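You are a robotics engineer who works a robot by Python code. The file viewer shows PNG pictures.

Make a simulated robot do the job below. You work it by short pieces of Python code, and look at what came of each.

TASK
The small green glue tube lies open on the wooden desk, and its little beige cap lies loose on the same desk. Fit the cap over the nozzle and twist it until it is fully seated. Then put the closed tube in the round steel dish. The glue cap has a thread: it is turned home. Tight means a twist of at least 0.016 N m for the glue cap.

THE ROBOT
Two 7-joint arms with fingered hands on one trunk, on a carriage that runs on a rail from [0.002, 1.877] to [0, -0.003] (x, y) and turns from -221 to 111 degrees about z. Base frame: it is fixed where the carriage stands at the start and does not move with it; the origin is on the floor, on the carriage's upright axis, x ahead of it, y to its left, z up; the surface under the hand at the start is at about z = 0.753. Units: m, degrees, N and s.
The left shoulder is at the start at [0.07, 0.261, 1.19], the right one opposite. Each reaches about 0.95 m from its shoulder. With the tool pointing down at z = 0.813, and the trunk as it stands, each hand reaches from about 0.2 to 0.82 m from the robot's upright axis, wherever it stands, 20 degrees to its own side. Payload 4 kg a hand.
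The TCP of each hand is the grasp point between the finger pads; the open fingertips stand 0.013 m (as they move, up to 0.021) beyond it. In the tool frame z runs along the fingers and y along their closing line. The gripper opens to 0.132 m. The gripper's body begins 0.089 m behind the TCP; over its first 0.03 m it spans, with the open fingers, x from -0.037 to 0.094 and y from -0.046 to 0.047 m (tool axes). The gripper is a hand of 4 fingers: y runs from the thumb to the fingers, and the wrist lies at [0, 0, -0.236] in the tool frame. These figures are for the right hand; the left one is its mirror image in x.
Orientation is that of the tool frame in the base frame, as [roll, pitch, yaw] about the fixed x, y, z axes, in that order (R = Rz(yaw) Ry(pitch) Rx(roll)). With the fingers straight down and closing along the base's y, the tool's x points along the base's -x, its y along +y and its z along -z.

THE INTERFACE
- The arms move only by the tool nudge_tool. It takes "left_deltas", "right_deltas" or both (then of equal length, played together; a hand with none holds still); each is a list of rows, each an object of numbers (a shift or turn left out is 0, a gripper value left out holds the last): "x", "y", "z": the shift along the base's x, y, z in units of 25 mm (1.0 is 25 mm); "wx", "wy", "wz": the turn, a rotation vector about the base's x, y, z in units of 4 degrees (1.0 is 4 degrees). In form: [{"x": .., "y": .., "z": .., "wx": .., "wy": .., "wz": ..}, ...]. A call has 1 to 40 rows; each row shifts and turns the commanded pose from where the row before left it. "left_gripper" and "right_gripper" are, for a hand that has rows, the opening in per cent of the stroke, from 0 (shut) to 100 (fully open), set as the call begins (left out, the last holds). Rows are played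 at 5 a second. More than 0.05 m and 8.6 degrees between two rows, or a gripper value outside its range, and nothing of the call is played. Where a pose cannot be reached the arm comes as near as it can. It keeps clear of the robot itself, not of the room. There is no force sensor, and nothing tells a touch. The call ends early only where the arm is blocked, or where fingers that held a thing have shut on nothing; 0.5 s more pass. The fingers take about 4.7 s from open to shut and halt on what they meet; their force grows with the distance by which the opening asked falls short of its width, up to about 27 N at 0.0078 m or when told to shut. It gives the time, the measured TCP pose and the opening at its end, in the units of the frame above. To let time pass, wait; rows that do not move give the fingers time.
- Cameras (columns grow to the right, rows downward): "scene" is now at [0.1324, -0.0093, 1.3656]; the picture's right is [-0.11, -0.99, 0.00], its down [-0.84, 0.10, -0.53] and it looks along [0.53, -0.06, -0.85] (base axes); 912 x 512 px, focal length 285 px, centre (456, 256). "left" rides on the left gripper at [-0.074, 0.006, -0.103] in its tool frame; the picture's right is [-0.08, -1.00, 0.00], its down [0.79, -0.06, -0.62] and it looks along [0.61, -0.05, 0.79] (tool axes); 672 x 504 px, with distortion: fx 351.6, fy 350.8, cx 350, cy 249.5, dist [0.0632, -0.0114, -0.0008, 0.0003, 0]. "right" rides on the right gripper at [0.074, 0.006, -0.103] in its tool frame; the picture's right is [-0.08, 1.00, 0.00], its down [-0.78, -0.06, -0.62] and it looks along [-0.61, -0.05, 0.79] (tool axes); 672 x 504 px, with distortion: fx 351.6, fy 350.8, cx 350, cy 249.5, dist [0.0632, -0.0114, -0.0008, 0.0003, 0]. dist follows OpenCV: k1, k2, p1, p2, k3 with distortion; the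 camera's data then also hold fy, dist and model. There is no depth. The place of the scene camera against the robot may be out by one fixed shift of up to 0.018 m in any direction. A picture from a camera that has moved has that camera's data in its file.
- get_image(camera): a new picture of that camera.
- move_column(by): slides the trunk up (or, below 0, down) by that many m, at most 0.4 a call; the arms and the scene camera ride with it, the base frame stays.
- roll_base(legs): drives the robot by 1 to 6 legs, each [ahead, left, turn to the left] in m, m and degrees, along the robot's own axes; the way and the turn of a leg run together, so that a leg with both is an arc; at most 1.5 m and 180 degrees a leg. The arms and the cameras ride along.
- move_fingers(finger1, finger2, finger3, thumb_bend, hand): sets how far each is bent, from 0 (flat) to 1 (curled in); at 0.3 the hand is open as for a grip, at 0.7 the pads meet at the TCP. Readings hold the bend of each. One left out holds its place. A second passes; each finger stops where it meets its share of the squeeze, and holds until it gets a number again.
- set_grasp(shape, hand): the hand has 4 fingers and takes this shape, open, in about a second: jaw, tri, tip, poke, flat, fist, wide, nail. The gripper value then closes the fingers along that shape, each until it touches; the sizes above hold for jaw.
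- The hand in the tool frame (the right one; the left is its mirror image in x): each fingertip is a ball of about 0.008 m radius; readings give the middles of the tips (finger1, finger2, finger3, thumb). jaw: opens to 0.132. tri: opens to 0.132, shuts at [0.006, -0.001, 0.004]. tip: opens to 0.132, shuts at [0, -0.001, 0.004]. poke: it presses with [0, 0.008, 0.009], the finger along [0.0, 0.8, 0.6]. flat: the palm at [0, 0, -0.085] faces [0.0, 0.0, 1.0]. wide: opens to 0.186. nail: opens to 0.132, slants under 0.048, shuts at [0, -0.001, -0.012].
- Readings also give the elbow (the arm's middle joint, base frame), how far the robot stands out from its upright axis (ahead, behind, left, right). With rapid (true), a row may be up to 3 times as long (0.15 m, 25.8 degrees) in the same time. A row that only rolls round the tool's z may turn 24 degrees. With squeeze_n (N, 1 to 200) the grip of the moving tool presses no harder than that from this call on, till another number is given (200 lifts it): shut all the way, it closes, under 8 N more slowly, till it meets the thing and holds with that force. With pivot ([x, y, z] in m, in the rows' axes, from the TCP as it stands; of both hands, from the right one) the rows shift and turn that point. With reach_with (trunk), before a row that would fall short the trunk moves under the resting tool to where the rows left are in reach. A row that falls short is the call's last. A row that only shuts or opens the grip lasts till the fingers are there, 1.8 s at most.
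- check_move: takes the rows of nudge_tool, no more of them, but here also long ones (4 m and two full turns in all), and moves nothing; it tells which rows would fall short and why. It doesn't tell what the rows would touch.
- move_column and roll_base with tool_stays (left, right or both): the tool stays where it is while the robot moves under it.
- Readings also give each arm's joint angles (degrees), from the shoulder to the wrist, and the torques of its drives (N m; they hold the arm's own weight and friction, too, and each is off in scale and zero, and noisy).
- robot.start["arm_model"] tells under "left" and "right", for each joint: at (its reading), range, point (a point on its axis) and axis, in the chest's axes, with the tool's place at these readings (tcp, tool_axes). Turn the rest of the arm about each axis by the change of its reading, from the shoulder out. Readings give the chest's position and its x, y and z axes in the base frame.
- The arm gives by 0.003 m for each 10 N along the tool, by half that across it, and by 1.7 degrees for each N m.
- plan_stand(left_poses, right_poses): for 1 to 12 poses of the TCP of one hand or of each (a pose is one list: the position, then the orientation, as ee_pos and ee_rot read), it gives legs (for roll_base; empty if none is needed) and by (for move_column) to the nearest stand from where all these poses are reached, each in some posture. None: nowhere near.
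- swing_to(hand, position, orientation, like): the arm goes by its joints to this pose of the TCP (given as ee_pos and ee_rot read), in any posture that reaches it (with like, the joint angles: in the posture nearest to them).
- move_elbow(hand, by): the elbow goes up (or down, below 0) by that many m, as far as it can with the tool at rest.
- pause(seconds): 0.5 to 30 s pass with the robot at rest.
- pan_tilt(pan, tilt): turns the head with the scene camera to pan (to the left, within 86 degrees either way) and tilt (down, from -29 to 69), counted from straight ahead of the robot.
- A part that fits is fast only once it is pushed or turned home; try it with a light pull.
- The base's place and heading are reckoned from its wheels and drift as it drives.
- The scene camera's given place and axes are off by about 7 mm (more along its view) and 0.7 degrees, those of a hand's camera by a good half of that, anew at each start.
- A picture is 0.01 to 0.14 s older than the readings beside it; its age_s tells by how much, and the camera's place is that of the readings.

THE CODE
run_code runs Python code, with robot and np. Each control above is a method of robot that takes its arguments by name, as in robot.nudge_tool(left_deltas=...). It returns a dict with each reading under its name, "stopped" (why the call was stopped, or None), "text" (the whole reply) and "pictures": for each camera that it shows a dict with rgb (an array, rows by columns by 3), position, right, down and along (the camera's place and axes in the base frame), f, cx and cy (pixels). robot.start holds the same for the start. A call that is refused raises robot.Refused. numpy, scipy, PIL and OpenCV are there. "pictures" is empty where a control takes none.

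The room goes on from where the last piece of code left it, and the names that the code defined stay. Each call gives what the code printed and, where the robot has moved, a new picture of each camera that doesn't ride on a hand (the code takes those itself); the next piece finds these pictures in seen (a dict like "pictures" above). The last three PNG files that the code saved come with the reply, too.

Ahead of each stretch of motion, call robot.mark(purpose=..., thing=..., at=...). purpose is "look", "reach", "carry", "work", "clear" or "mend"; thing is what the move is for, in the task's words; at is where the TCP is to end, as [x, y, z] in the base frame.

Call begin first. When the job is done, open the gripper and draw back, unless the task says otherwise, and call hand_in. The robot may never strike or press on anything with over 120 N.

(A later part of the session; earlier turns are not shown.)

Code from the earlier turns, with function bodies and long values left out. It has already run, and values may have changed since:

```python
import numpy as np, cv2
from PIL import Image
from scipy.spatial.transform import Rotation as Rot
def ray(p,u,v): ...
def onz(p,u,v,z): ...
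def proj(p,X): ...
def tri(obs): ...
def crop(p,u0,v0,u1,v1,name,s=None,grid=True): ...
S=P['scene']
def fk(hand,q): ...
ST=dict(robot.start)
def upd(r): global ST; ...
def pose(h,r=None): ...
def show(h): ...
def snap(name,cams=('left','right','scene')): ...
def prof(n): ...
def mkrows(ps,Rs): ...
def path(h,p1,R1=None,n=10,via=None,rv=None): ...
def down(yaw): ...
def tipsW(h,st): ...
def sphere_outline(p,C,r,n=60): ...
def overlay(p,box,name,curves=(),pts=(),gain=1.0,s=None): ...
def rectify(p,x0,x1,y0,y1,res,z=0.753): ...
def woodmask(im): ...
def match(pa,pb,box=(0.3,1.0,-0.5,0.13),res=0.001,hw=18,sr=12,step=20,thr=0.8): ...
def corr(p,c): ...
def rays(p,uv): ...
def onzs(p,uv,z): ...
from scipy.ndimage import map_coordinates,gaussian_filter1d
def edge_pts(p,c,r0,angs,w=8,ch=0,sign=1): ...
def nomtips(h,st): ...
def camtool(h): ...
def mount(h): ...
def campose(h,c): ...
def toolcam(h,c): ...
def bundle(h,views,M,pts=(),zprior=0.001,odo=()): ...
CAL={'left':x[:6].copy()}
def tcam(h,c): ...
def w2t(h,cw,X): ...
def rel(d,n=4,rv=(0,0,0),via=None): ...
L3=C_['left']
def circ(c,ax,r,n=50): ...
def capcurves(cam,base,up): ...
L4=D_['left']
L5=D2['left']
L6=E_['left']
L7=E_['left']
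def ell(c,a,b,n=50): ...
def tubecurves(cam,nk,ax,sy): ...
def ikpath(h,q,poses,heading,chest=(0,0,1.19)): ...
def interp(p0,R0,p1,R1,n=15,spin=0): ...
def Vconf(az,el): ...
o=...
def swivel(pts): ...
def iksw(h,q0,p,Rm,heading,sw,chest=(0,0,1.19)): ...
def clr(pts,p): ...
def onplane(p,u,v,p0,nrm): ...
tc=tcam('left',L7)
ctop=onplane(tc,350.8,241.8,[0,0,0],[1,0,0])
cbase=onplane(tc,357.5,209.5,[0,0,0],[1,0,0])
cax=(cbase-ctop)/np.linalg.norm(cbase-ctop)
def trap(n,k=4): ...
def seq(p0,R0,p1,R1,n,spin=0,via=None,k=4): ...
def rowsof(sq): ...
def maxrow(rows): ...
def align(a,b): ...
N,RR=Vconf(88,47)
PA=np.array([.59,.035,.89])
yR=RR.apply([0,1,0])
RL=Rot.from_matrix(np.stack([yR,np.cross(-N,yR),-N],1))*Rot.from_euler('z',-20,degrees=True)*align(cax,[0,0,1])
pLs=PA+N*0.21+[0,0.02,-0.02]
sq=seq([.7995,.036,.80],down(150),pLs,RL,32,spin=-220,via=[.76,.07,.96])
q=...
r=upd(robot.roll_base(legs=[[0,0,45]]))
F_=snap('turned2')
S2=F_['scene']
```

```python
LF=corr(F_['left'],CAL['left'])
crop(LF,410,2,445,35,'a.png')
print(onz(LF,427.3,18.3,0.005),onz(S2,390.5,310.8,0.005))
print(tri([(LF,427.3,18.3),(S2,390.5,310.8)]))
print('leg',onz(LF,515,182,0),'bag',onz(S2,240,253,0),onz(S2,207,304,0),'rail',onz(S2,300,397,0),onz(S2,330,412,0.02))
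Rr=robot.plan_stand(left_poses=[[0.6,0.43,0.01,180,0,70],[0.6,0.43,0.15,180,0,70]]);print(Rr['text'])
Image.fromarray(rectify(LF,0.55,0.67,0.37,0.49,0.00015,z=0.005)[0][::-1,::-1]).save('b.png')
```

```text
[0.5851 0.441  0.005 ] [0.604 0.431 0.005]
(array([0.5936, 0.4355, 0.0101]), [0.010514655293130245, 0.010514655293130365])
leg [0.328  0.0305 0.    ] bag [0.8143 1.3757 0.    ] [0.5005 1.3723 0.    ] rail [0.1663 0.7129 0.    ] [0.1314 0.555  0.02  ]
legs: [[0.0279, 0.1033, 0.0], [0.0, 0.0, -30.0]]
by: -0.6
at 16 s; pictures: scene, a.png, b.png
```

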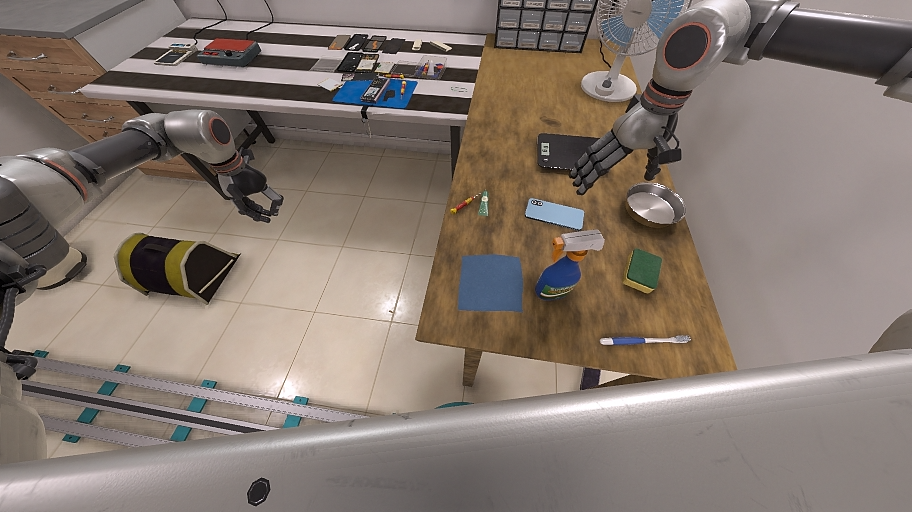

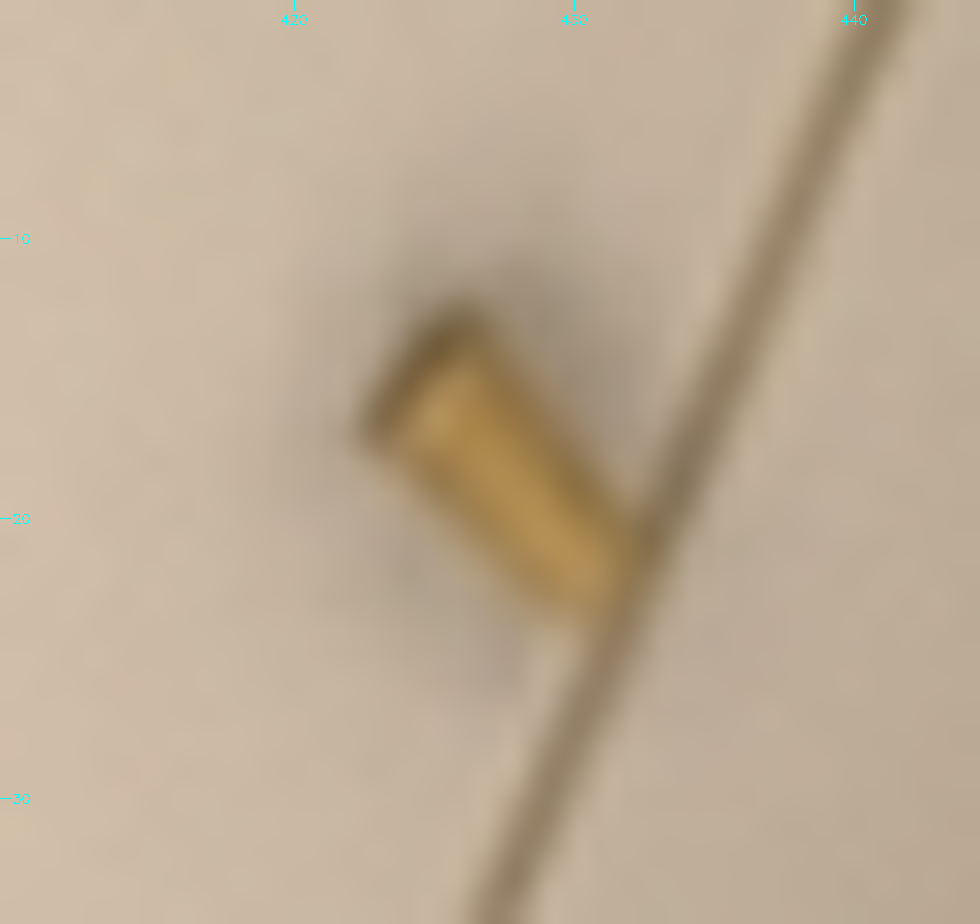

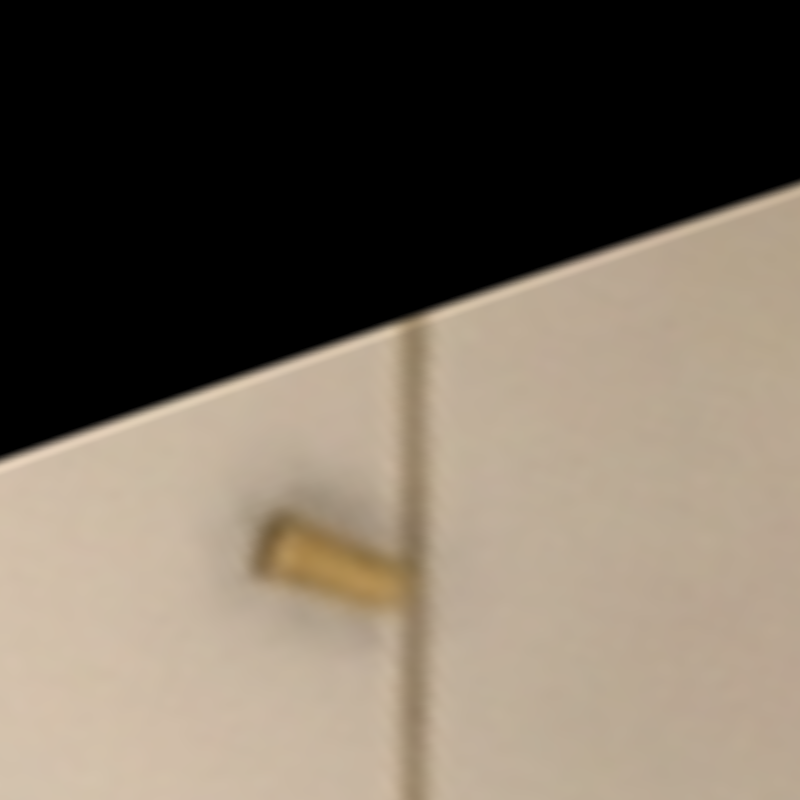

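```python
def deskd(P):
    P=np.atleast_2d(P);lo=np.array([.283,-.53,0]);hi=np.array([1.8,.142,.753])
    return np.linalg.norm(np.maximum(0,np.maximum(lo-P,P-hi)),axis=1).min()
def chain(pts,p): 
    ch=[pts[0],pts[1],pts[3],pts[5],np.array(p)];return np.array([a+(b-a)*t for a,b in zip(ch,ch[1:]) for t in np.linspace(0,1,15)])
qR=ST['right_joint angles'];tR,_,ptsR=fk('right',qR)
qL=np.array(ST['left_joint angles']);tL,_,_=fk('left',qL)
capF=np.array([.585,.441,.0])
np.set_printoptions(precision=3)
for H,by,dz in [(-30,.35,-.4),(-35,.35,-.4),(-40,.35,-.4),(-45,.4,-.4),(-35,.42,-.4),(-35,.45,-.5),(-30,.5,-.6)]:
    Rc=Rot.from_euler('z',H,degrees=True);ch=np.array([0,by,1.19+dz])
    p0=Rc.apply(tL)+ch
    q=qL
    for p,Rm in seq(p0,down(180+H),capF,down(70),10): q,pts,e=iksw('left',q,p,Rm,H,10,ch)
    print(H,by,dz,'p0',p0,'q',q.round(),round(e,4),'L clr',round(deskd(chain(pts,capF)),3),'R clr',round(deskd(chain(Rc.apply(ptsR)+ch,Rc.apply(tR)+ch)),3),'Rtcp',Rc.apply(tR)+ch)
np.set_printoptions(precision=4)
```

```text
-30 0.35 -0.4 p0 [0.801 0.386 0.401] q [  34.   27.  -86.   26.  -93.   36. -171.] 0.0 L clr 0.299 R clr 0.016 Rtcp [ 0.267 -0.227  0.572]
-35 0.35 -0.4 p0 [0.801 0.316 0.401] q [  29.   33.  -76.   33. -101.   36. -166.] 0.0 L clr 0.299 R clr 0.067 Rtcp [ 0.216 -0.249  0.572]
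-40 0.35 -0.4 p0 [0.795 0.246 0.401] q [  22.   38.  -65.   39. -106.   37. -164.] 0.0 L clr 0.299 R clr 0.12 Rtcp [ 0.163 -0.265  0.572]
-45 0.4 -0.4 p0 [0.783 0.228 0.401] q [  21.   39.  -65.   40. -108.   37. -157.] 0.0 L clr 0.299 R clr 0.174 Rtcp [ 0.109 -0.227  0.572]
-35 0.42 -0.4 p0 [0.801 0.386 0.401] q [  35.   25.  -88.   25.  -92.   36. -164.] 0.0 L clr 0.299 R clr 0.067 Rtcp [ 0.216 -0.179  0.572]
-35 0.45 -0.5 p0 [0.801 0.416 0.301] q [  44.   38.  -89.   58. -109.   48. -138.] 0.0 L clr 0.299 R clr 0.067 Rtcp [ 0.216 -0.149  0.472]
-30 0.5 -0.6 p0 [0.801 0.536 0.201] q [  61.   34. -101.   68. -105.   57. -130.] 0.0 L clr 0.299 R clr 0.016 Rtcp [ 0.267 -0.077  0.372]
at 16 s; pictures: none, as the robot has not moved
```

```python
robot.mark(purpose='mend',thing='beige cap',at=[0.585,0.441,0.005])
r=upd(robot.roll_base(legs=[[0,0,-60],[-0.43*np.sin(np.radians(45)),0.43*np.cos(np.radians(45)),0]]));print(r['text'])
G_=snap('floorstand')
Image.fromarray(G_['left']['rgb']).save('l.png');Image.fromarray(G_['right']['rgb']).save('r.png')
```

```text
t: 22.2
left_ee_pos: [0.7817, 0.2525, 0.8014]
left_ee_rot: [-180.0, 0.1, 134.7]
left_opening: 0.0397
left_shape: fingers
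left_bend: [0.5, 0.71, 0.72, 0.69]
left_fingertips: [[-0.023, 0.0416, 0.0051], [0.0, 0.0055, 0.0054], [0.0232, 0.0053, 0.0036], [0.0005, -0.0089, 0.0016]]
left_joint angles: [81.3, 41.9, -103.6, 46.5, -81.1, 71.4, -86.0]
left_joint torques: [21.28, 0.71, 7.34, -0.77, 0.78, 0.08, 0.03]
left_elbow: [0.6009, 0.5108, 1.1393]
right_ee_pos: [0.1045, -0.1978, 0.9728]
right_ee_rot: [180.0, 0.0, 134.7]
right_opening: 0.1319
right_shape: jaw
right_bend: [0.3, 0.3, 0.3, 0.3]
right_fingertips: [[0.0225, 0.0739, 0.005], [-0.0006, 0.0739, 0.0055], [-0.0226, 0.0734, 0.0049], [-0.0002, -0.0758, 0.0043]]
right_joint angles: [108.9, 61.8, -112.6, 97.5, -81.9, 83.1, 123.4]
right_joint torques: [17.98, -3.46, 8.59, -1.33, 0.77, 0.06, 0.16]
right_elbow: [-0.2227, -0.1643, 1.2442]
trunk travel left (down, up): [-0.668, 0.272]
robot x, y, heading: [-0.0023, 0.4271, -45.4]
stands out: [0.775, 1.264, 1.254, 0.652]
chest position: [-0.0008, 0.4304, 1.1908]
chest axes: [[0.703, -0.7112, 0.0006], [0.7112, 0.703, -0.0007], [0.0001, 0.0009, 1.0]]
head pan, tilt: [-6.5, 57.9]
at 22 s; pictures: scene, l.png, r.png
```

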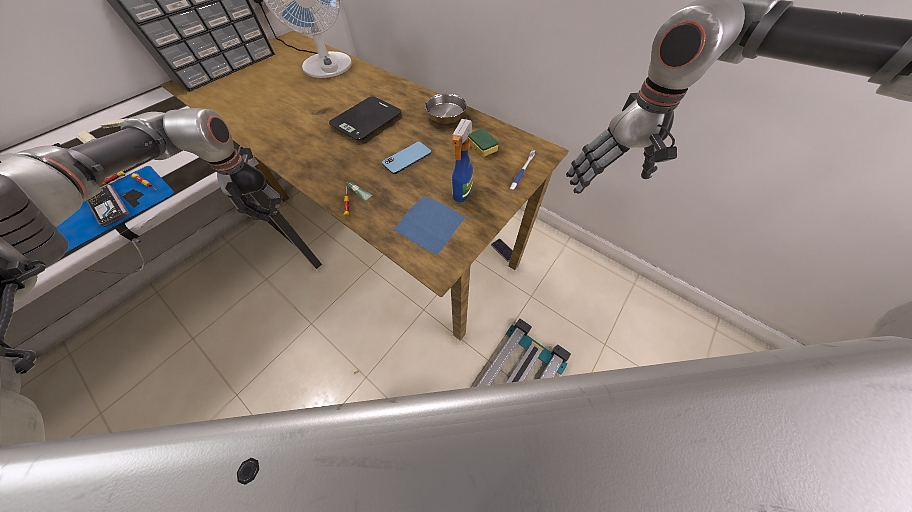

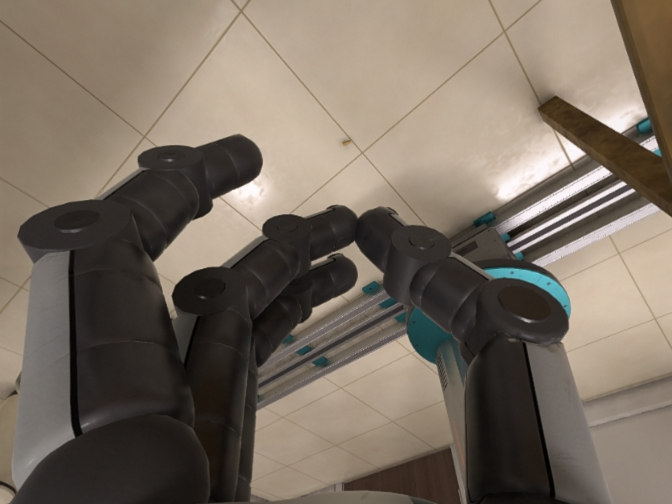

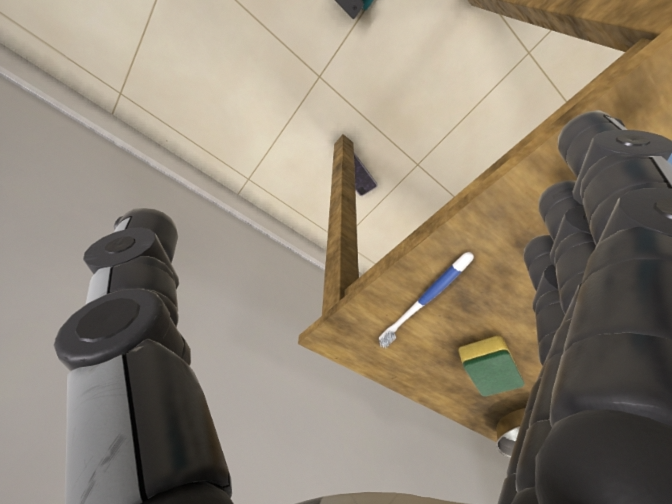

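```python
LG=corr(G_['left'],CAL['left']);cf=onz(LG,346.3,142,.005);print(cf)
p0=np.array(ST['left_ee_pos']);R0=down(134.7)
sq=seq(p0,R0,[cf[0],cf[1],0.49],down(70),18)
rows=rowsof(sq);print(maxrow(rows))
c=robot.check_move(left_deltas=rows+[dict(z=-3.8)]);print(c['text'])
if c['text'].startswith('every'):
    robot.mark(purpose='mend',thing='beige cap',at=[float(cf[0]),float(cf[1]),0.005])
    r=upd(robot.set_grasp(shape='nail',hand='left'));show('left')
    r=upd(robot.nudge_tool(left_deltas=rows,left_gripper=17,squeeze_n=200));show('left')
    r=upd(robot.move_column(by=-0.4));print(r['text'])
    H_=snap('overfloor')
    Image.fromarray(H_['left']['rgb']).save('l.png')
    overlay(H_['left'],(260,110,460,310),'a.png',gain=1.5)
```

```text
[0.5858 0.437  0.005 ]
(np.float64(28.491528576874398), np.float64(4.479230769230785))
every row is in reach
left fingertips at the last pose, as now bent (base frame): [[0.616, 0.401, 0.389], [0.591, 0.435, 0.389], [0.598, 0.457, 0.39], [0.577, 0.44, 0.392]]
left t 23.1 stopped None [0.7814, 0.2513, 0.8009] [-180.0, 0.0, 134.7] open 0.1316 
 q [81.3, 41.9, -103.6, 46.5, -81.1, 71.4, -86.0] tau [21.75, 0.15, 7.1, -0.63, 0.87, 0.12, 0.04] elbow [0.6009, 0.5108, 1.1393] 
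 tips [[-0.0235, 0.0956, -0.007], [-0.0005, 0.0691, 0.0071], [0.023, 0.0946, -0.0058], [-0.0007, -0.0694, 0.0055]] [0.08, 0.33, 0.09, 0.31]
left t 27.1 stopped None [0.5859, 0.4366, 0.4879] [-180.0, 0.1, 69.8] open 0.0228 
 q [49.5, 49.0, -112.2, 64.0, -96.4, 31.5, -130.4] tau [13.8, 4.52, 4.93, 0.55, 0.47, 0.15, -0.11] elbow [0.5576, 0.61, 1.0082] 
 tips [[-0.023, 0.0993, -0.0096], [-0.0001, 0.0184, -0.0112], [0.0223, 0.1028, -0.0126], [-0.0004, -0.0214, -0.0121]] [0.04, 0.69, 0.0, 0.52]
t: 32.2
left_ee_pos: [0.585, 0.4362, 0.0892]
left_ee_rot: [-180.0, 0.1, 69.9]
left_opening: 0.0228
left_shape: nail
left_bend: [0.01, 0.69, 0.0, 0.52]
left_fingertips: [[-0.023, 0.1022, -0.012], [-0.0001, 0.0184, -0.0112], [0.0223, 0.1028, -0.0126], [-0.0004, -0.0214, -0.0121]]
left_joint angles: [50.1, 48.9, -113.1, 64.3, -96.1, 31.3, -130.0]
left_joint torques: [13.41, 4.48, 4.9, 0.71, 0.41, 0.15, 0.01]
left_elbow: [0.5601, 0.6077, 0.6118]
right_ee_pos: [0.1054, -0.1993, 0.5732]
right_ee_rot: [180.0, 0.1, 134.7]
right_opening: 0.1319
right_shape: jaw
right_bend: [0.3, 0.3, 0.3, 0.3]
right_fingertips: [[0.0225, 0.0739, 0.005], [-0.0006, 0.0739, 0.0055], [-0.0226, 0.0734, 0.0049], [-0.0002, -0.0758, 0.0043]]
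right_joint angles: [109.0, 61.7, -112.7, 97.4, -81.9, 83.2, 123.4]
right_joint torques: [17.4, -3.29, 9.41, -1.65, 0.77, 0.03, 0.25]
right_elbow: [-0.2222, -0.1666, 0.8425]
trunk travel left (down, up): [-0.268, 0.672]
robot x, y, heading: [-0.0023, 0.4273, -45.4]
stands out: [0.604, 1.264, 1.254, 0.652]
chest position: [-0.0001, 0.4281, 0.7904]
chest axes: [[0.7029, -0.7113, -0.0002], [0.7113, 0.7029, 0.0], [0.0001, -0.0001, 1.0]]
head pan, tilt: [-6.5, 57.9]
at 32 s; pictures: scene, l.png, a.png
```

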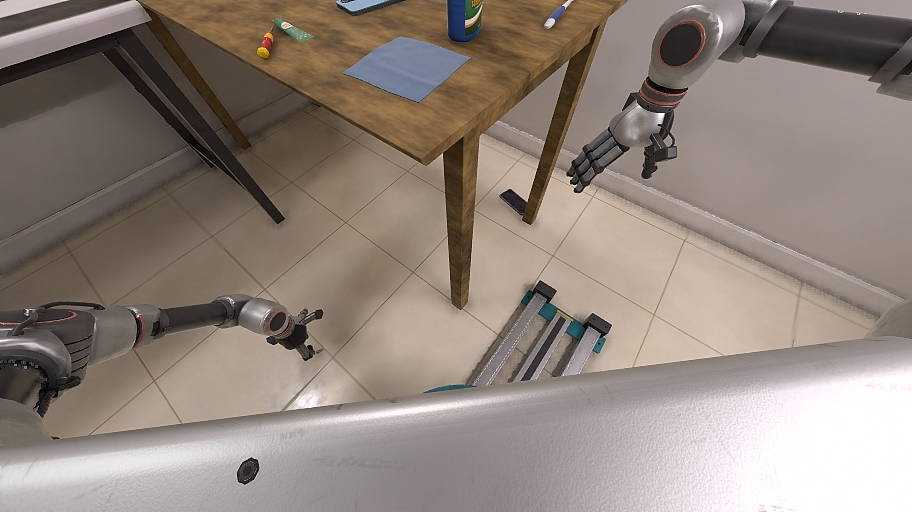

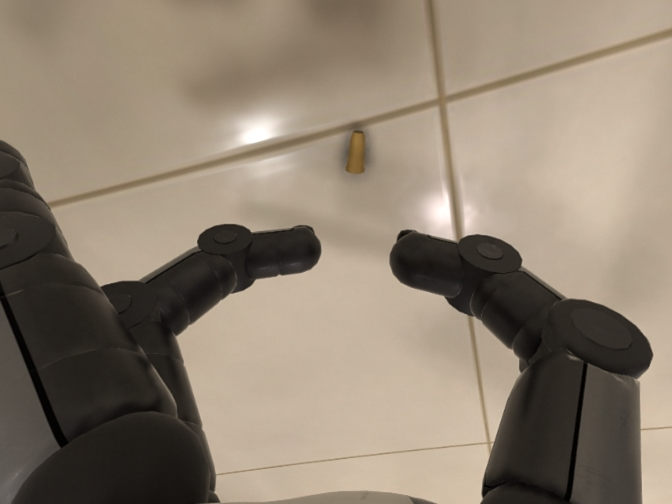

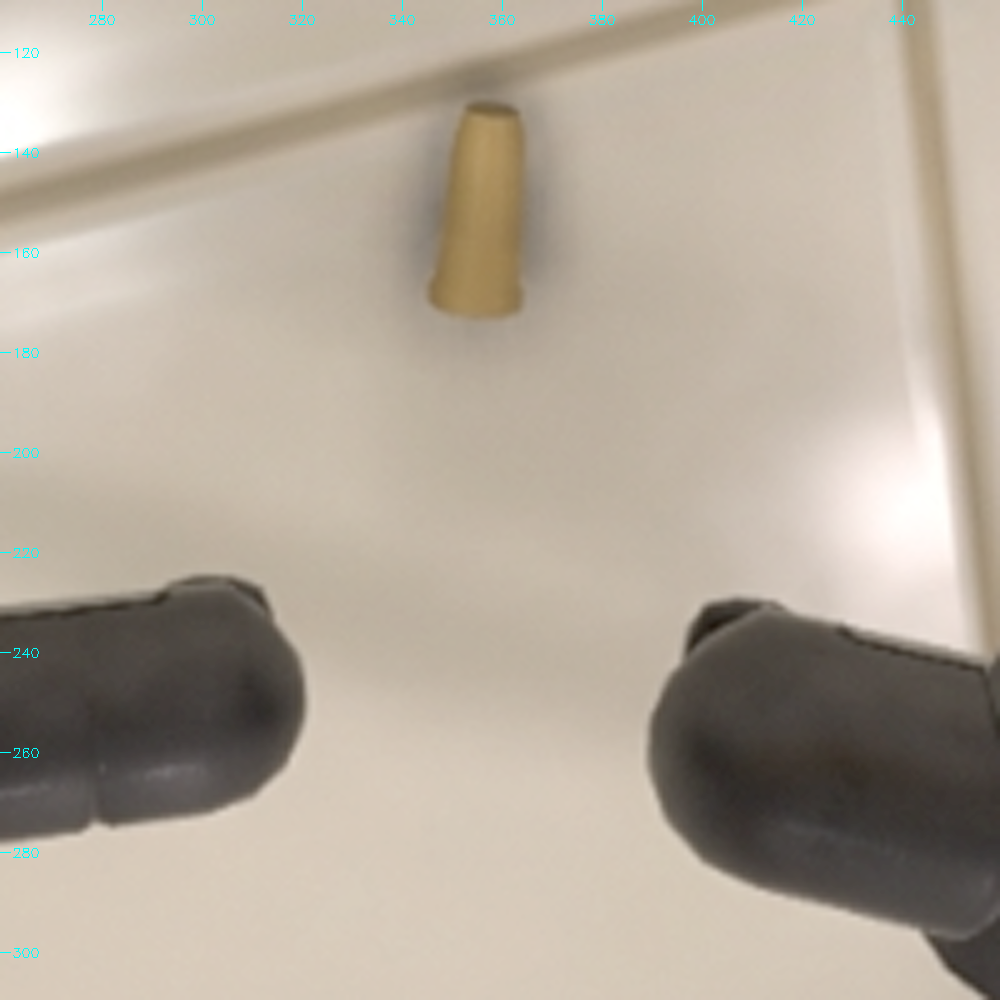

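```python
LH=corr(H_['left'],CAL['left']);print(campose('left',H_['left'])[0])
a=onz(LH,358,131.3,.0042);b=onz(LH,354.7,169.0,.0056);print(a,b,np.linalg.norm(b-a))
at,bt=w2t('left',LH,a),w2t('left',LH,b);print(at,bt)
ang=np.degrees(np.arctan2(bt[1]-at[1],bt[0]-at[0]));print('angle in tool',ang)
g=bt+(at-bt)/np.linalg.norm(at-bt)*0.0115
d=down(70).apply([g[0],g[1]+0.0005,0]);d[2]=0.014-0.0888;print(d)
yawL=70-ang
rows=rel(d,8,rv=[0,0,np.radians(-ang)],via=[d[0],d[1],-.03])
print(robot.check_move(left_deltas=rows+[dict(z=-.75)])['text'])
r=upd(robot.nudge_tool(left_deltas=rows));show('left');print(ST['chest position'])
I_=snap('nearfloor');print(campose('left',I_['left'])[0])
overlay(I_['left'],(280,170,440,310),'a.png',gain=1.5)
Image.fromarray(I_['left']['rgb']).save('l.png')
tc=tcam('left',I_['left']);print('hubs',onplane(tc,224,237,[-.0105,0,0],[1,0,0]),onplane(tc,490,250,[-.012,0,0],[1,0,0]))
```

```text
[0.5849 0.4353 0.0894]
[0.5805 0.4285 0.0042] [0.5876 0.4484 0.0056] 0.021182724933258925
[-0.0079 -0.0017  0.0852] [ 0.0132 -0.0019  0.0838]
angle in tool -0.39951763434498394
[-0.0006  0.0021 -0.0748]
every row is in reach
left fingertips at the last pose, as now bent (base frame): [[0.673, 0.383, 0.008], [0.603, 0.433, 0.007], [0.689, 0.426, 0.009], [0.565, 0.446, 0.008]]
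left t 34.1 stopped None [0.5839, 0.4395, 0.0139] [-180.0, 0.2, 70.5] open 0.0228 
 q [37.8, 39.3, -105.7, 43.2, -82.9, 27.1, -148.4] tau [13.71, 6.09, 2.98, 0.27, 0.37, 0.09, -0.01] elbow [0.5161, 0.5813, 0.544] 
 tips [[-0.023, 0.1022, -0.012], [-0.0001, 0.0184, -0.0112], [0.0223, 0.1028, -0.0126], [-0.0004, -0.0214, -0.0121]] [0.01, 0.69, 0.0, 0.52]
[-0.0001, 0.4282, 0.7906]
[0.5841 0.4386 0.0143]
hubs [-0.0105  0.0394 -0.0208] [-0.012  -0.0399 -0.0202]
at 34 s; pictures: scene, a.png, l.png
```

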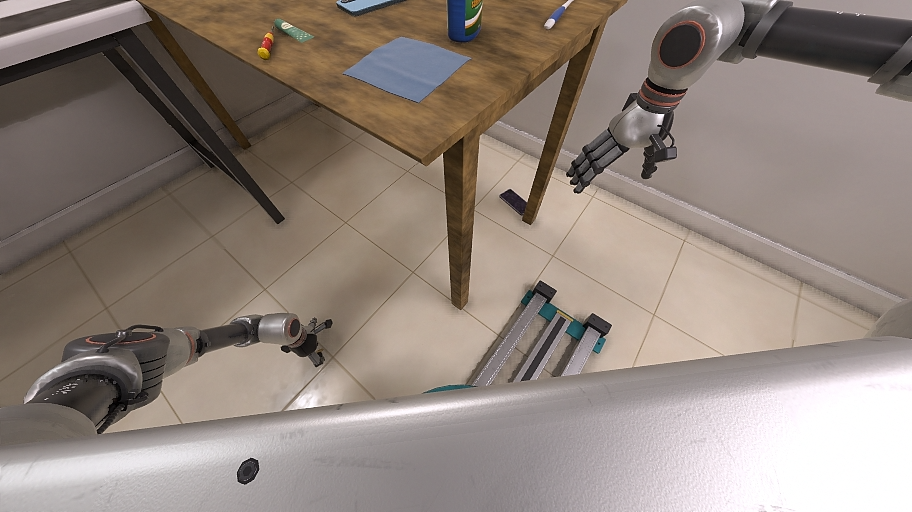

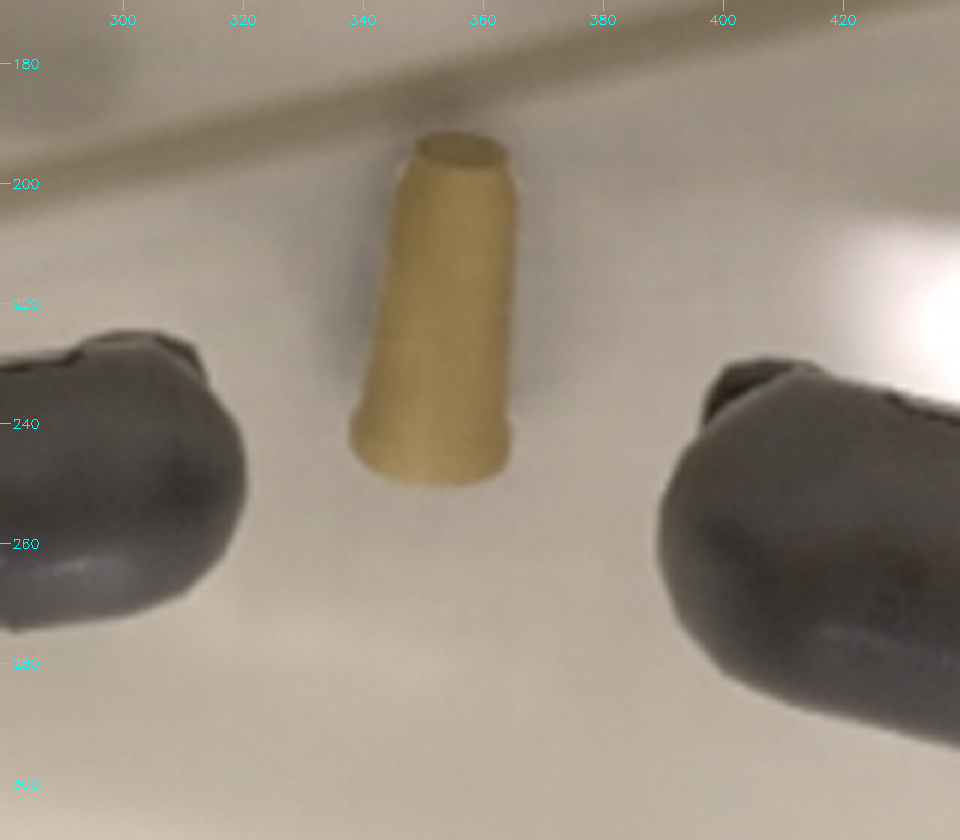

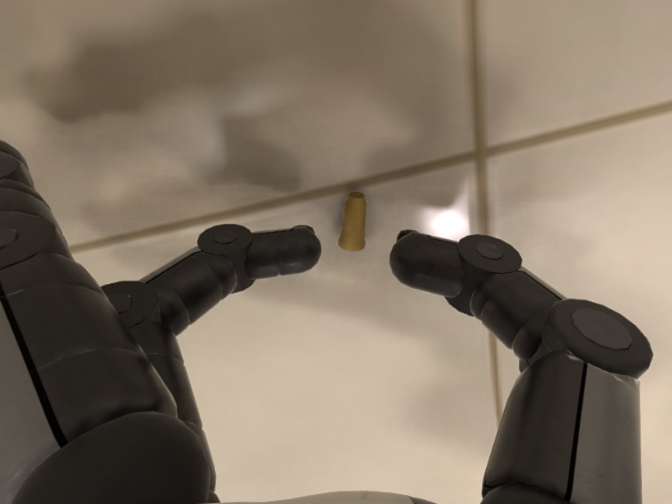

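```python
at=onplane(tc,356.6,194.5,[0,0,.014-.0040],[0,0,1]);bt=onplane(tc,351.2,243.6,[0,0,.014-.0056],[0,0,1]);print(at,bt,np.linalg.norm(at-bt))
g=bt+(at-bt)/np.linalg.norm(at-bt)*0.011
d=down(70.4).apply([g[0],g[1]+0.0004,0]);d[2]=-0.0168;print(d)
r=upd(robot.nudge_tool(left_deltas=rel(d,4)));show('left')
J_=snap('onfloor');print(campose('left',J_['left'])[0])
overlay(J_['left'],(280,170,440,310),'a.png',gain=1.5)
```

```text
[-0.011   0.0001  0.01  ] [0.0105 0.0003 0.0084] 0.021591158761179802
[ 0.0004 -0.0006 -0.0168]
left t 35.3 stopped None [0.5845, 0.439, -0.0016] [179.9, 0.1, 70.5] open 0.0228 
 q [34.7, 36.3, -102.7, 36.7, -79.0, 27.0, -155.0] tau [13.1, 5.97, 3.4, 0.26, 0.3, 0.05, -0.02] elbow [0.4971, 0.5752, 0.5252] 
 tips [[-0.023, 0.1022, -0.012], [-0.0001, 0.0184, -0.0112], [0.0223, 0.1028, -0.0126], [-0.0004, -0.0214, -0.0121]] [0.01, 0.69, 0.0, 0.52]
[ 0.5838  0.4391 -0.0028]
at 35 s; pictures: scene, a.png
```

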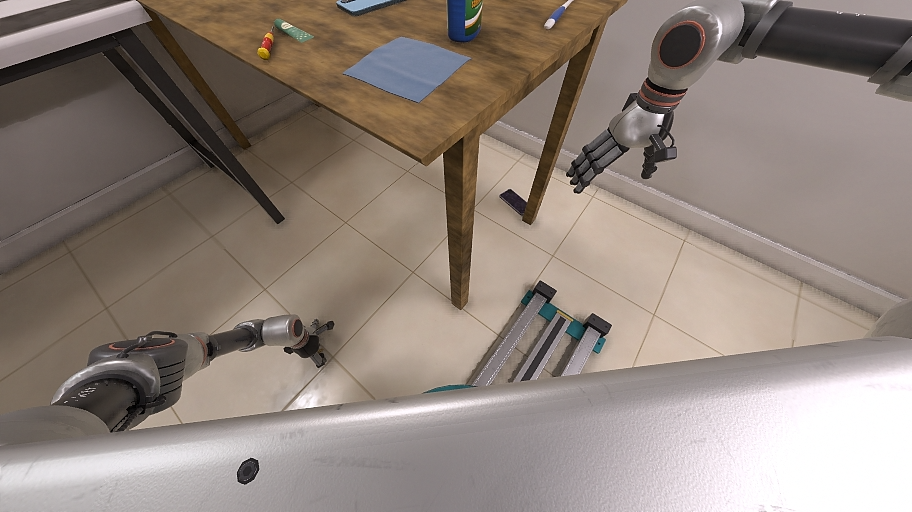

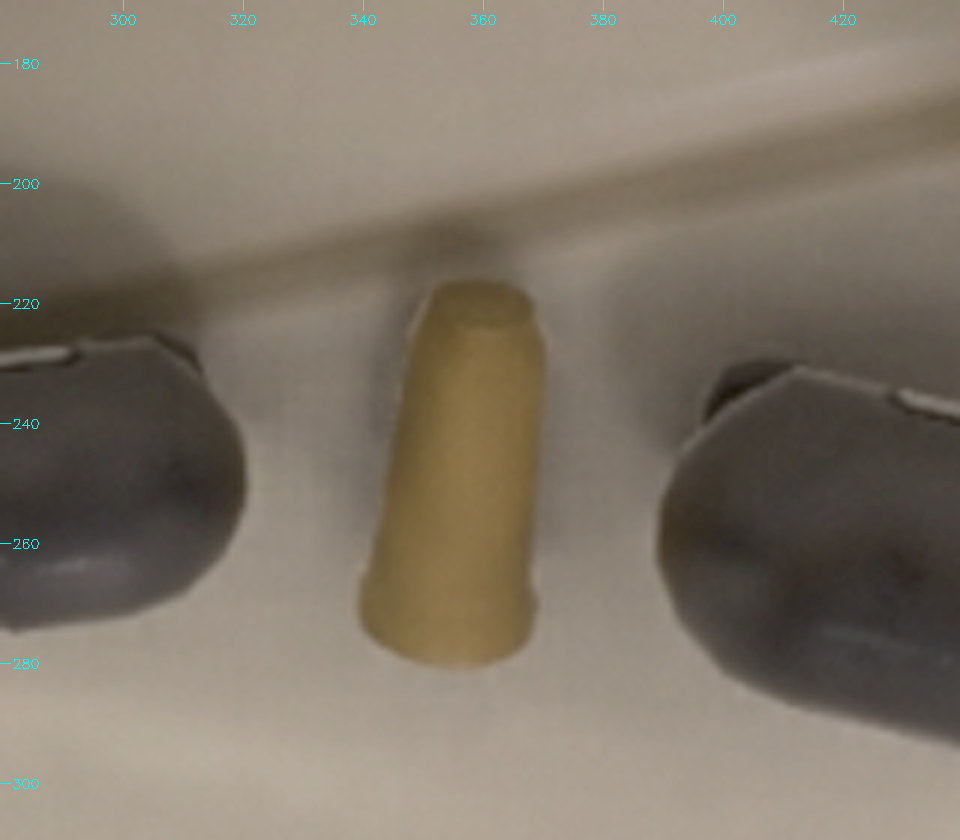

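```python
ims=[cv2.resize(p['rgb'][190:256,334:380],None,fx=8,fy=8,interpolation=cv2.INTER_CUBIC) for p in [L4,L5,L6,L7]]
m=np.hstack(ims).copy()
for v in [198,235,249]: cv2.line(m,(0,int((v-190+.5)*8)),(m.shape[1],int((v-190+.5)*8)),(0,255,255),1)
Image.fromarray(m).save('a.png')
for p in [L3,L4,L5,L6,L7]:
    im=p['rgb'].astype(float);s=(im[...,0]+im[...,1])/2-im[...,2]
    out=[]
    for (u0,u1,v0,v1,sg) in [(354,360,192,205,1),(349,355,243,255,-1)]:
        pr=s[v0:v1,u0:u1].mean(1);f=np.interp(np.arange(0,len(pr)-1,.02),np.arange(len(pr)),pr);dd=sg*gaussian_filter1d(f,40,order=1,mode='nearest');out.append(v0+dd.argmax()*.02)
    print(out)
```

```text
[np.float64(199.08), np.float64(248.68)]
[np.float64(199.72), np.float64(249.24)]
[np.float64(199.36), np.float64(248.64)]
[np.float64(198.98), np.float64(248.52)]
[np.float64(198.98), np.float64(248.44)]
at 35 s; pictures: a.png
```

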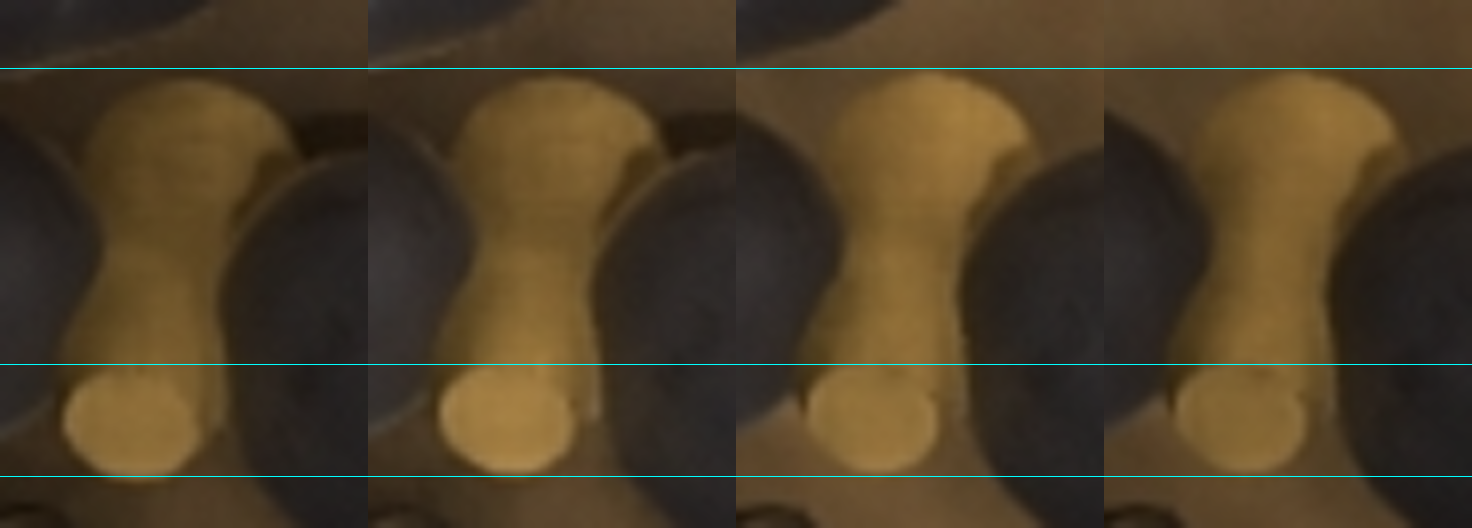

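```python
r=upd(robot.nudge_tool(left_deltas=[dict(z=-0.03),{},{},{},{},{},{},{},{},{}],left_gripper=0,squeeze_n=5));show('left')
K_=snap('floorpinch');show('left')
overlay(K_['left'],(280,170,440,310),'a.png',gain=1.5)
```

```text
left t 38.5 stopped None [0.5875, 0.4383, -0.0014] [178.9, 0.2, 70.6] open 0.0024 
 q [35.2, 36.3, -103.5, 37.2, -80.1, 26.1, -153.2] tau [9.34, 3.73, 1.11, 1.37, 0.28, 1.08, 0.01] elbow [0.4975, 0.5725, 0.5271] 
 tips [[-0.0223, 0.0949, -0.0058], [0.0002, 0.0073, -0.0113], [0.0229, 0.0965, -0.0062], [0.0003, -0.013, -0.0135]] [0.08, 0.75, 0.08, 0.89]
left t 38.5 stopped None [0.5875, 0.4383, -0.0014] [178.9, 0.2, 70.6] open 0.0024 
 q [35.2, 36.3, -103.5, 37.2, -80.1, 26.1, -153.2] tau [9.34, 3.73, 1.11, 1.37, 0.28, 1.08, 0.01] elbow [0.4975, 0.5725, 0.5271] 
 tips [[-0.0223, 0.0949, -0.0058], [0.0002, 0.0073, -0.0113], [0.0229, 0.0965, -0.0062], [0.0003, -0.013, -0.0135]] [0.08, 0.75, 0.08, 0.89]
at 39 s; pictures: scene, a.png
```

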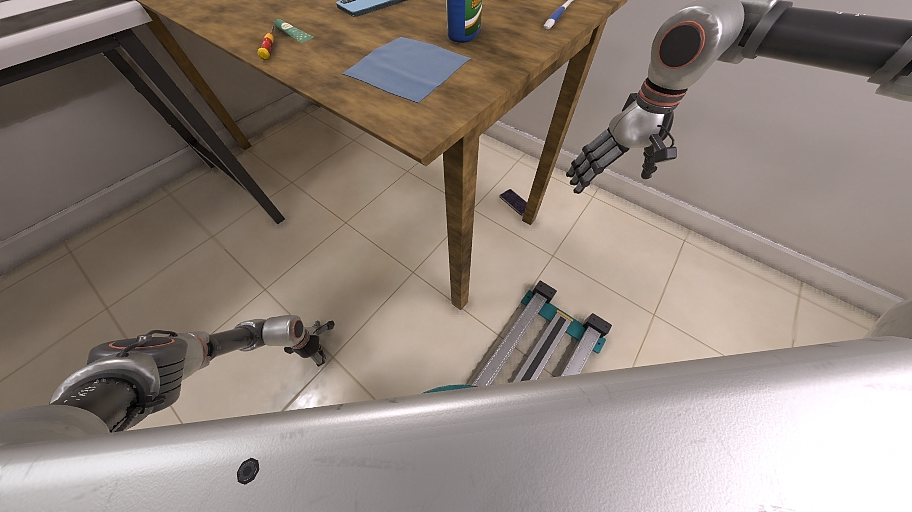

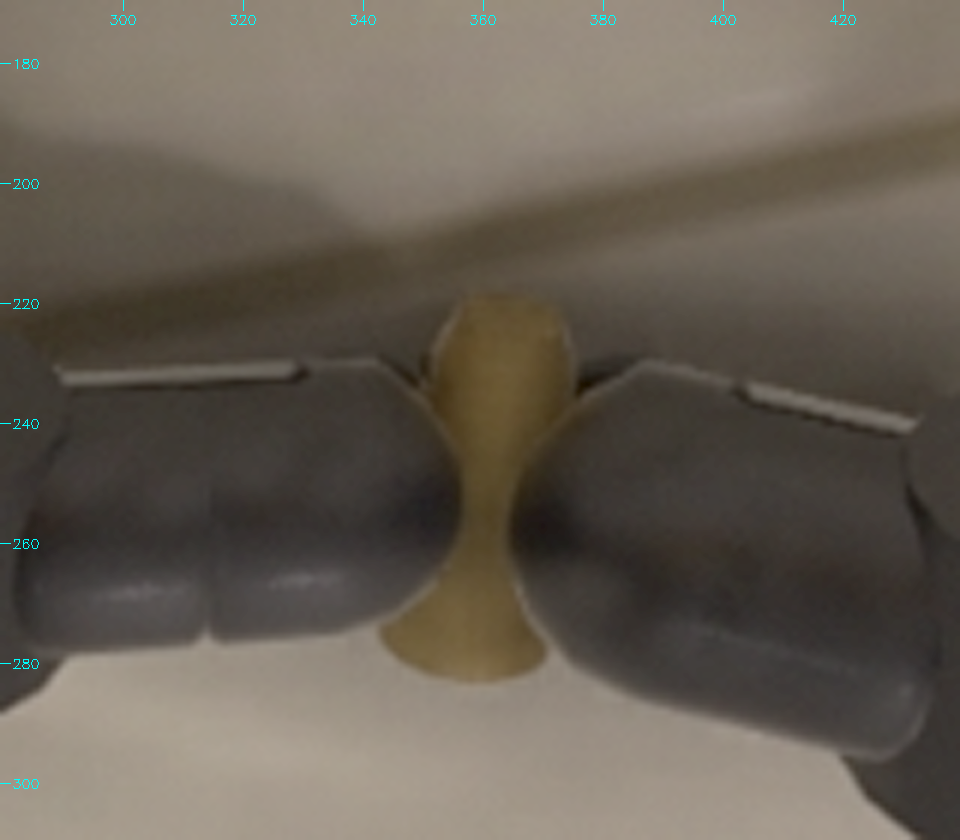

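```python
robot.mark(purpose='mend',thing='beige cap',at=[0.584,0.439,0.021])
r=upd(robot.nudge_tool(left_deltas=[dict(z=.16),dict(z=.32),dict(z=.32),dict(z=.16)]));show('left')
M_=snap('floorlift')
overlay(M_['left'],(280,170,440,310),'a.png',gain=1.5)
```

```text
left t 39.8 stopped None [0.5846, 0.4386, 0.02] [180.0, 0.0, 70.6] open 0.002 
 q [39.0, 40.1, -106.4, 45.0, -84.5, 27.7, -146.3] tau [13.27, 5.6, 4.41, 0.09, 0.43, 0.19, 0.0] elbow [0.5176, 0.5862, 0.5483] 
 tips [[-0.023, 0.0916, -0.0028], [0.0002, 0.0073, -0.0113], [0.022, 0.0921, -0.0046], [0.0003, -0.013, -0.0135]] [0.11, 0.75, 0.12, 0.89]
at 40 s; pictures: scene, a.png
```

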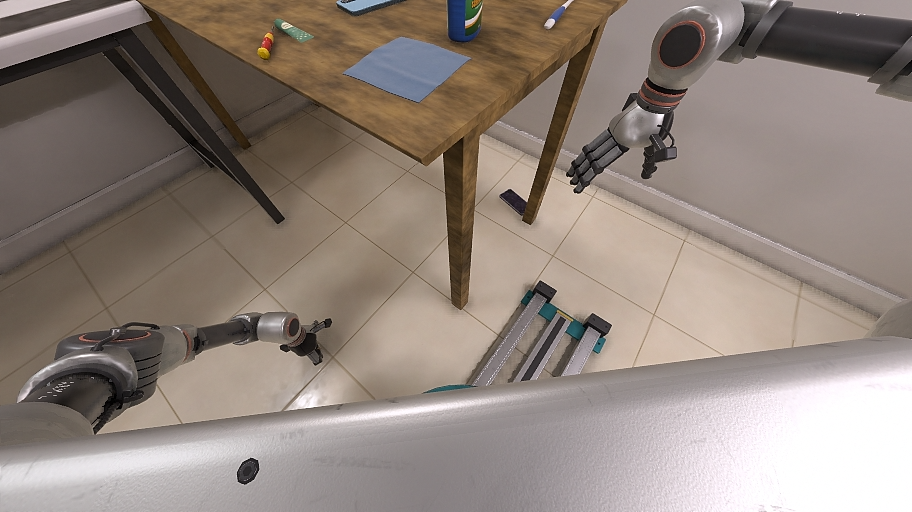

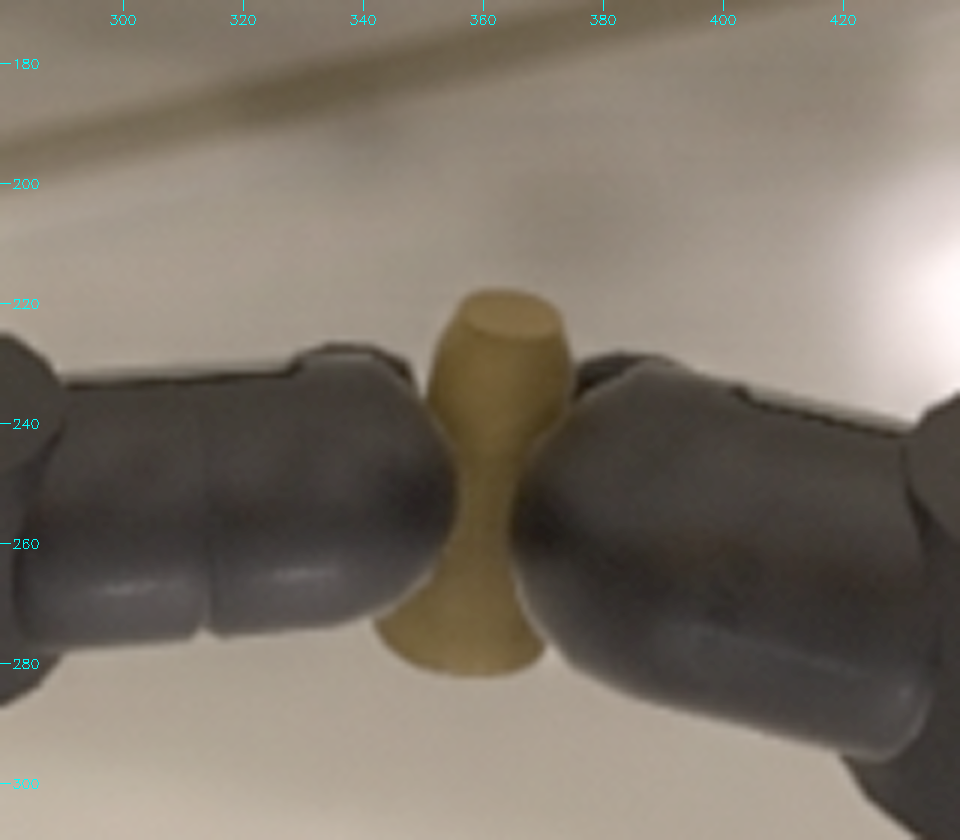

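```python
ims=[M_['left']]
for k in range(2):
    r=upd(robot.pause(seconds=3));show('left');ims.append(snap('hold%d'%k,('left',))['left'])
def strip(ims,box,name,s=6,lines=()):
    u0,v0,u1,v1=box
    m=np.hstack([cv2.resize(p['rgb'][v0:v1,u0:u1],None,fx=s,fy=s,interpolation=cv2.INTER_CUBIC) for p in ims])
    m=(255*(m/255.)**(1/1.4)).astype(np.uint8).copy()
    for v in lines: cv2.line(m,(0,int((v-v0+.5)*s)),(m.shape[1],int((v-v0+.5)*s)),(0,255,255),1)
    Image.fromarray(m).save(name)
strip(ims,(325,205,395,300),'a.png',lines=(217.5,282))
```

```text
left t 42.8 stopped None [0.5847, 0.4385, 0.0199] [180.0, 0.0, 70.6] open 0.0026 
 q [38.9, 40.0, -106.4, 44.9, -84.4, 27.7, -146.4] tau [13.39, 5.27, 3.48, -0.11, 0.36, 0.15, 0.06] elbow [0.5176, 0.5862, 0.5483] 
 tips [[-0.0228, 0.0946, -0.0051], [0.0002, 0.0073, -0.0113], [0.0236, 0.0909, -0.0025], [0.0003, -0.013, -0.0135]] [0.09, 0.75, 0.14, 0.89]
left t 45.8 stopped None [0.5847, 0.4385, 0.0199] [180.0, 0.0, 70.6] open 0.0026 
 q [38.9, 40.0, -106.4, 44.9, -84.4, 27.7, -146.4] tau [13.12, 5.33, 3.23, -0.23, 0.39, 0.06, 0.0] elbow [0.5176, 0.5862, 0.5483] 
 tips [[-0.0228, 0.0946, -0.0051], [0.0002, 0.0073, -0.0113], [0.0236, 0.0909, -0.0025], [0.0003, -0.013, -0.0135]] [0.09, 0.75, 0.14, 0.89]
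at 46 s; pictures: scene, a.png
```

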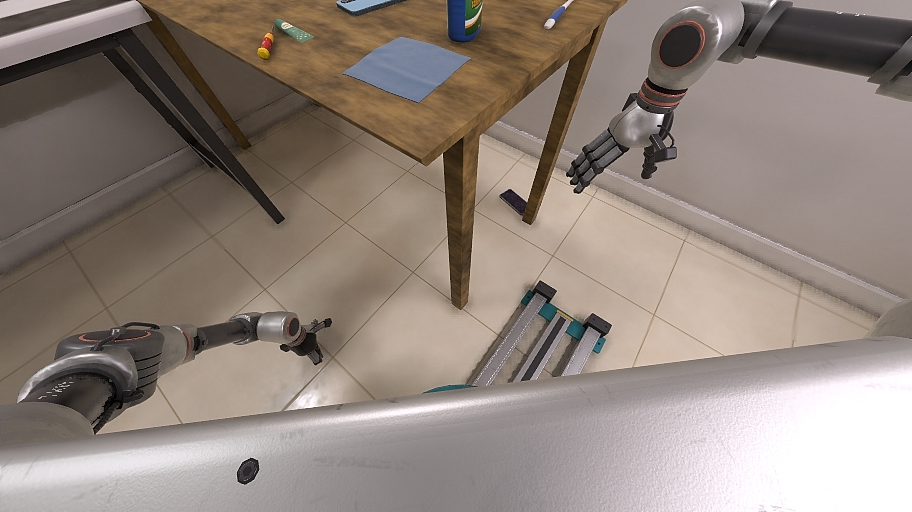

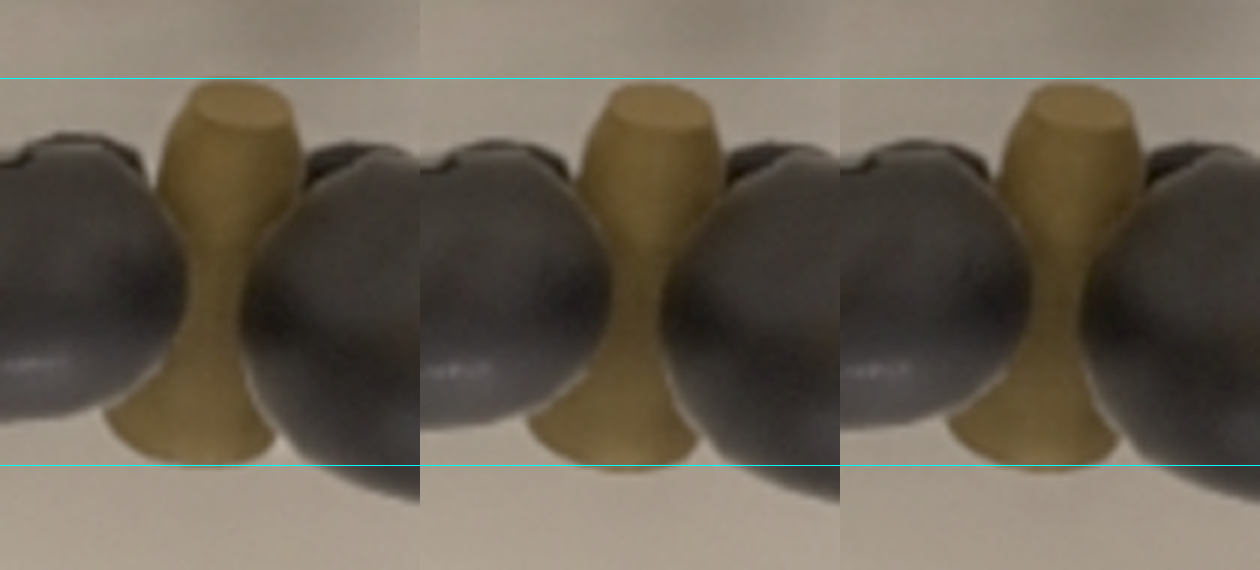

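```python
def Lins(n,RR,beta):
    zR=RR.apply([0,0,1]);zR=zR-n*(zR@n);zR/=np.linalg.norm(zR);yR=np.cross(zR,n);b=np.radians(beta)
    z=zR*np.cos(b)+yR*np.sin(b)
    return Rot.from_matrix(np.stack([-n,np.cross(z,-n),z],1))
np.set_printoptions(precision=3)
qg,_,_=iksw('right',o[-1][0],[.694,.035,.766],down(1),15,10)
for az,el,p in [(88,47,[.59,.035,.92]),(80,55,[.59,.04,.94]),(85,55,[.60,.02,.95]),(90,52,[.60,.0,.94]),(75,60,[.59,.05,.97]),(85,52,[.59,.02,.93])]:
    n,RR=Vconf(az,el);p=np.array(p);q=qg
    for pp,Rm in seq([.694,.035,.766],down(1),p,RR,12): q,pts,e=iksw('right',q,pp,Rm,15,10)
    print(az,el,'R',q.round(),round(clr(pts,p),3))
    for beta in [120]:
        RL=Lins(n,RR,beta);q=np.array(robot.start['left_joint angles'])
        for pp,Rm in seq([.57,.38,.995],down(195),p+n*.055,RL,12): q,pts,e=iksw('left',q,pp,Rm,15,10)
        print('    L',beta,q.round(),'desk',round(deskd(chain(pts,p+n*.055)),3),'wrist',pts[5],'elbow',pts[3],RL.as_euler('xyz',degrees=True))
np.set_printoptions(precision=4)
print(swivel(fk('left',ST['left_joint angles'])[2]))
```

```text
88 47 R [  89.   51. -112.   98.  -54.   29. -144.] 0.158
    L 120 [  70.   19. -113.  109. -240.   70.   69.] desk 0.129 wrist [0.39  0.166 0.88 ] elbow [0.301 0.447 1.056] [-60.  47. -92.]
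80 55 R [  88.   54. -113.  104.  -53.   17. -141.] 0.141
    L 120 [  73.   24. -109.  112. -241.   55.   68.] desk 0.175 wrist [0.411 0.202 0.917] elbow [0.289 0.479 1.079] [ -60.   55. -100.]
85 55 R [  90.   56. -115.  102.  -38.   23. -159.] 0.157
    L 120 [  75.   20. -109.  112. -233.   61.   61.] desk 0.176 wrist [0.407 0.166 0.927] elbow [0.308 0.454 1.085] [-60.  55. -95.]
90 52 R [  90.   57. -114.   98.  -38.   31. -163.] 0.16
    L 120 [  74.   14. -111.  109. -231.   71.   60.] desk 0.158 wrist [0.395 0.127 0.911] elbow [0.323 0.419 1.075] [-60.  52. -90.]
75 60 R [  90.   55. -113.  107.  -62.   11. -128.] 0.143
    L 120 [  77.   29. -106.  114. -241.   45.   67.] desk 0.223 wrist [0.426 0.228 0.958] elbow [0.28  0.503 1.104] [ -60.   60. -105.]
85 52 R [  88.   56. -114.  102.  -47.   23. -151.] 0.144
    L 120 [  72.   19. -111.  110. -237.   65.   65.] desk 0.149 wrist [0.397 0.164 0.901] elbow [0.305 0.449 1.069] [-60.  52. -95.]
33.31826594770888
at 46 s; pictures: none, as the robot has not moved
```

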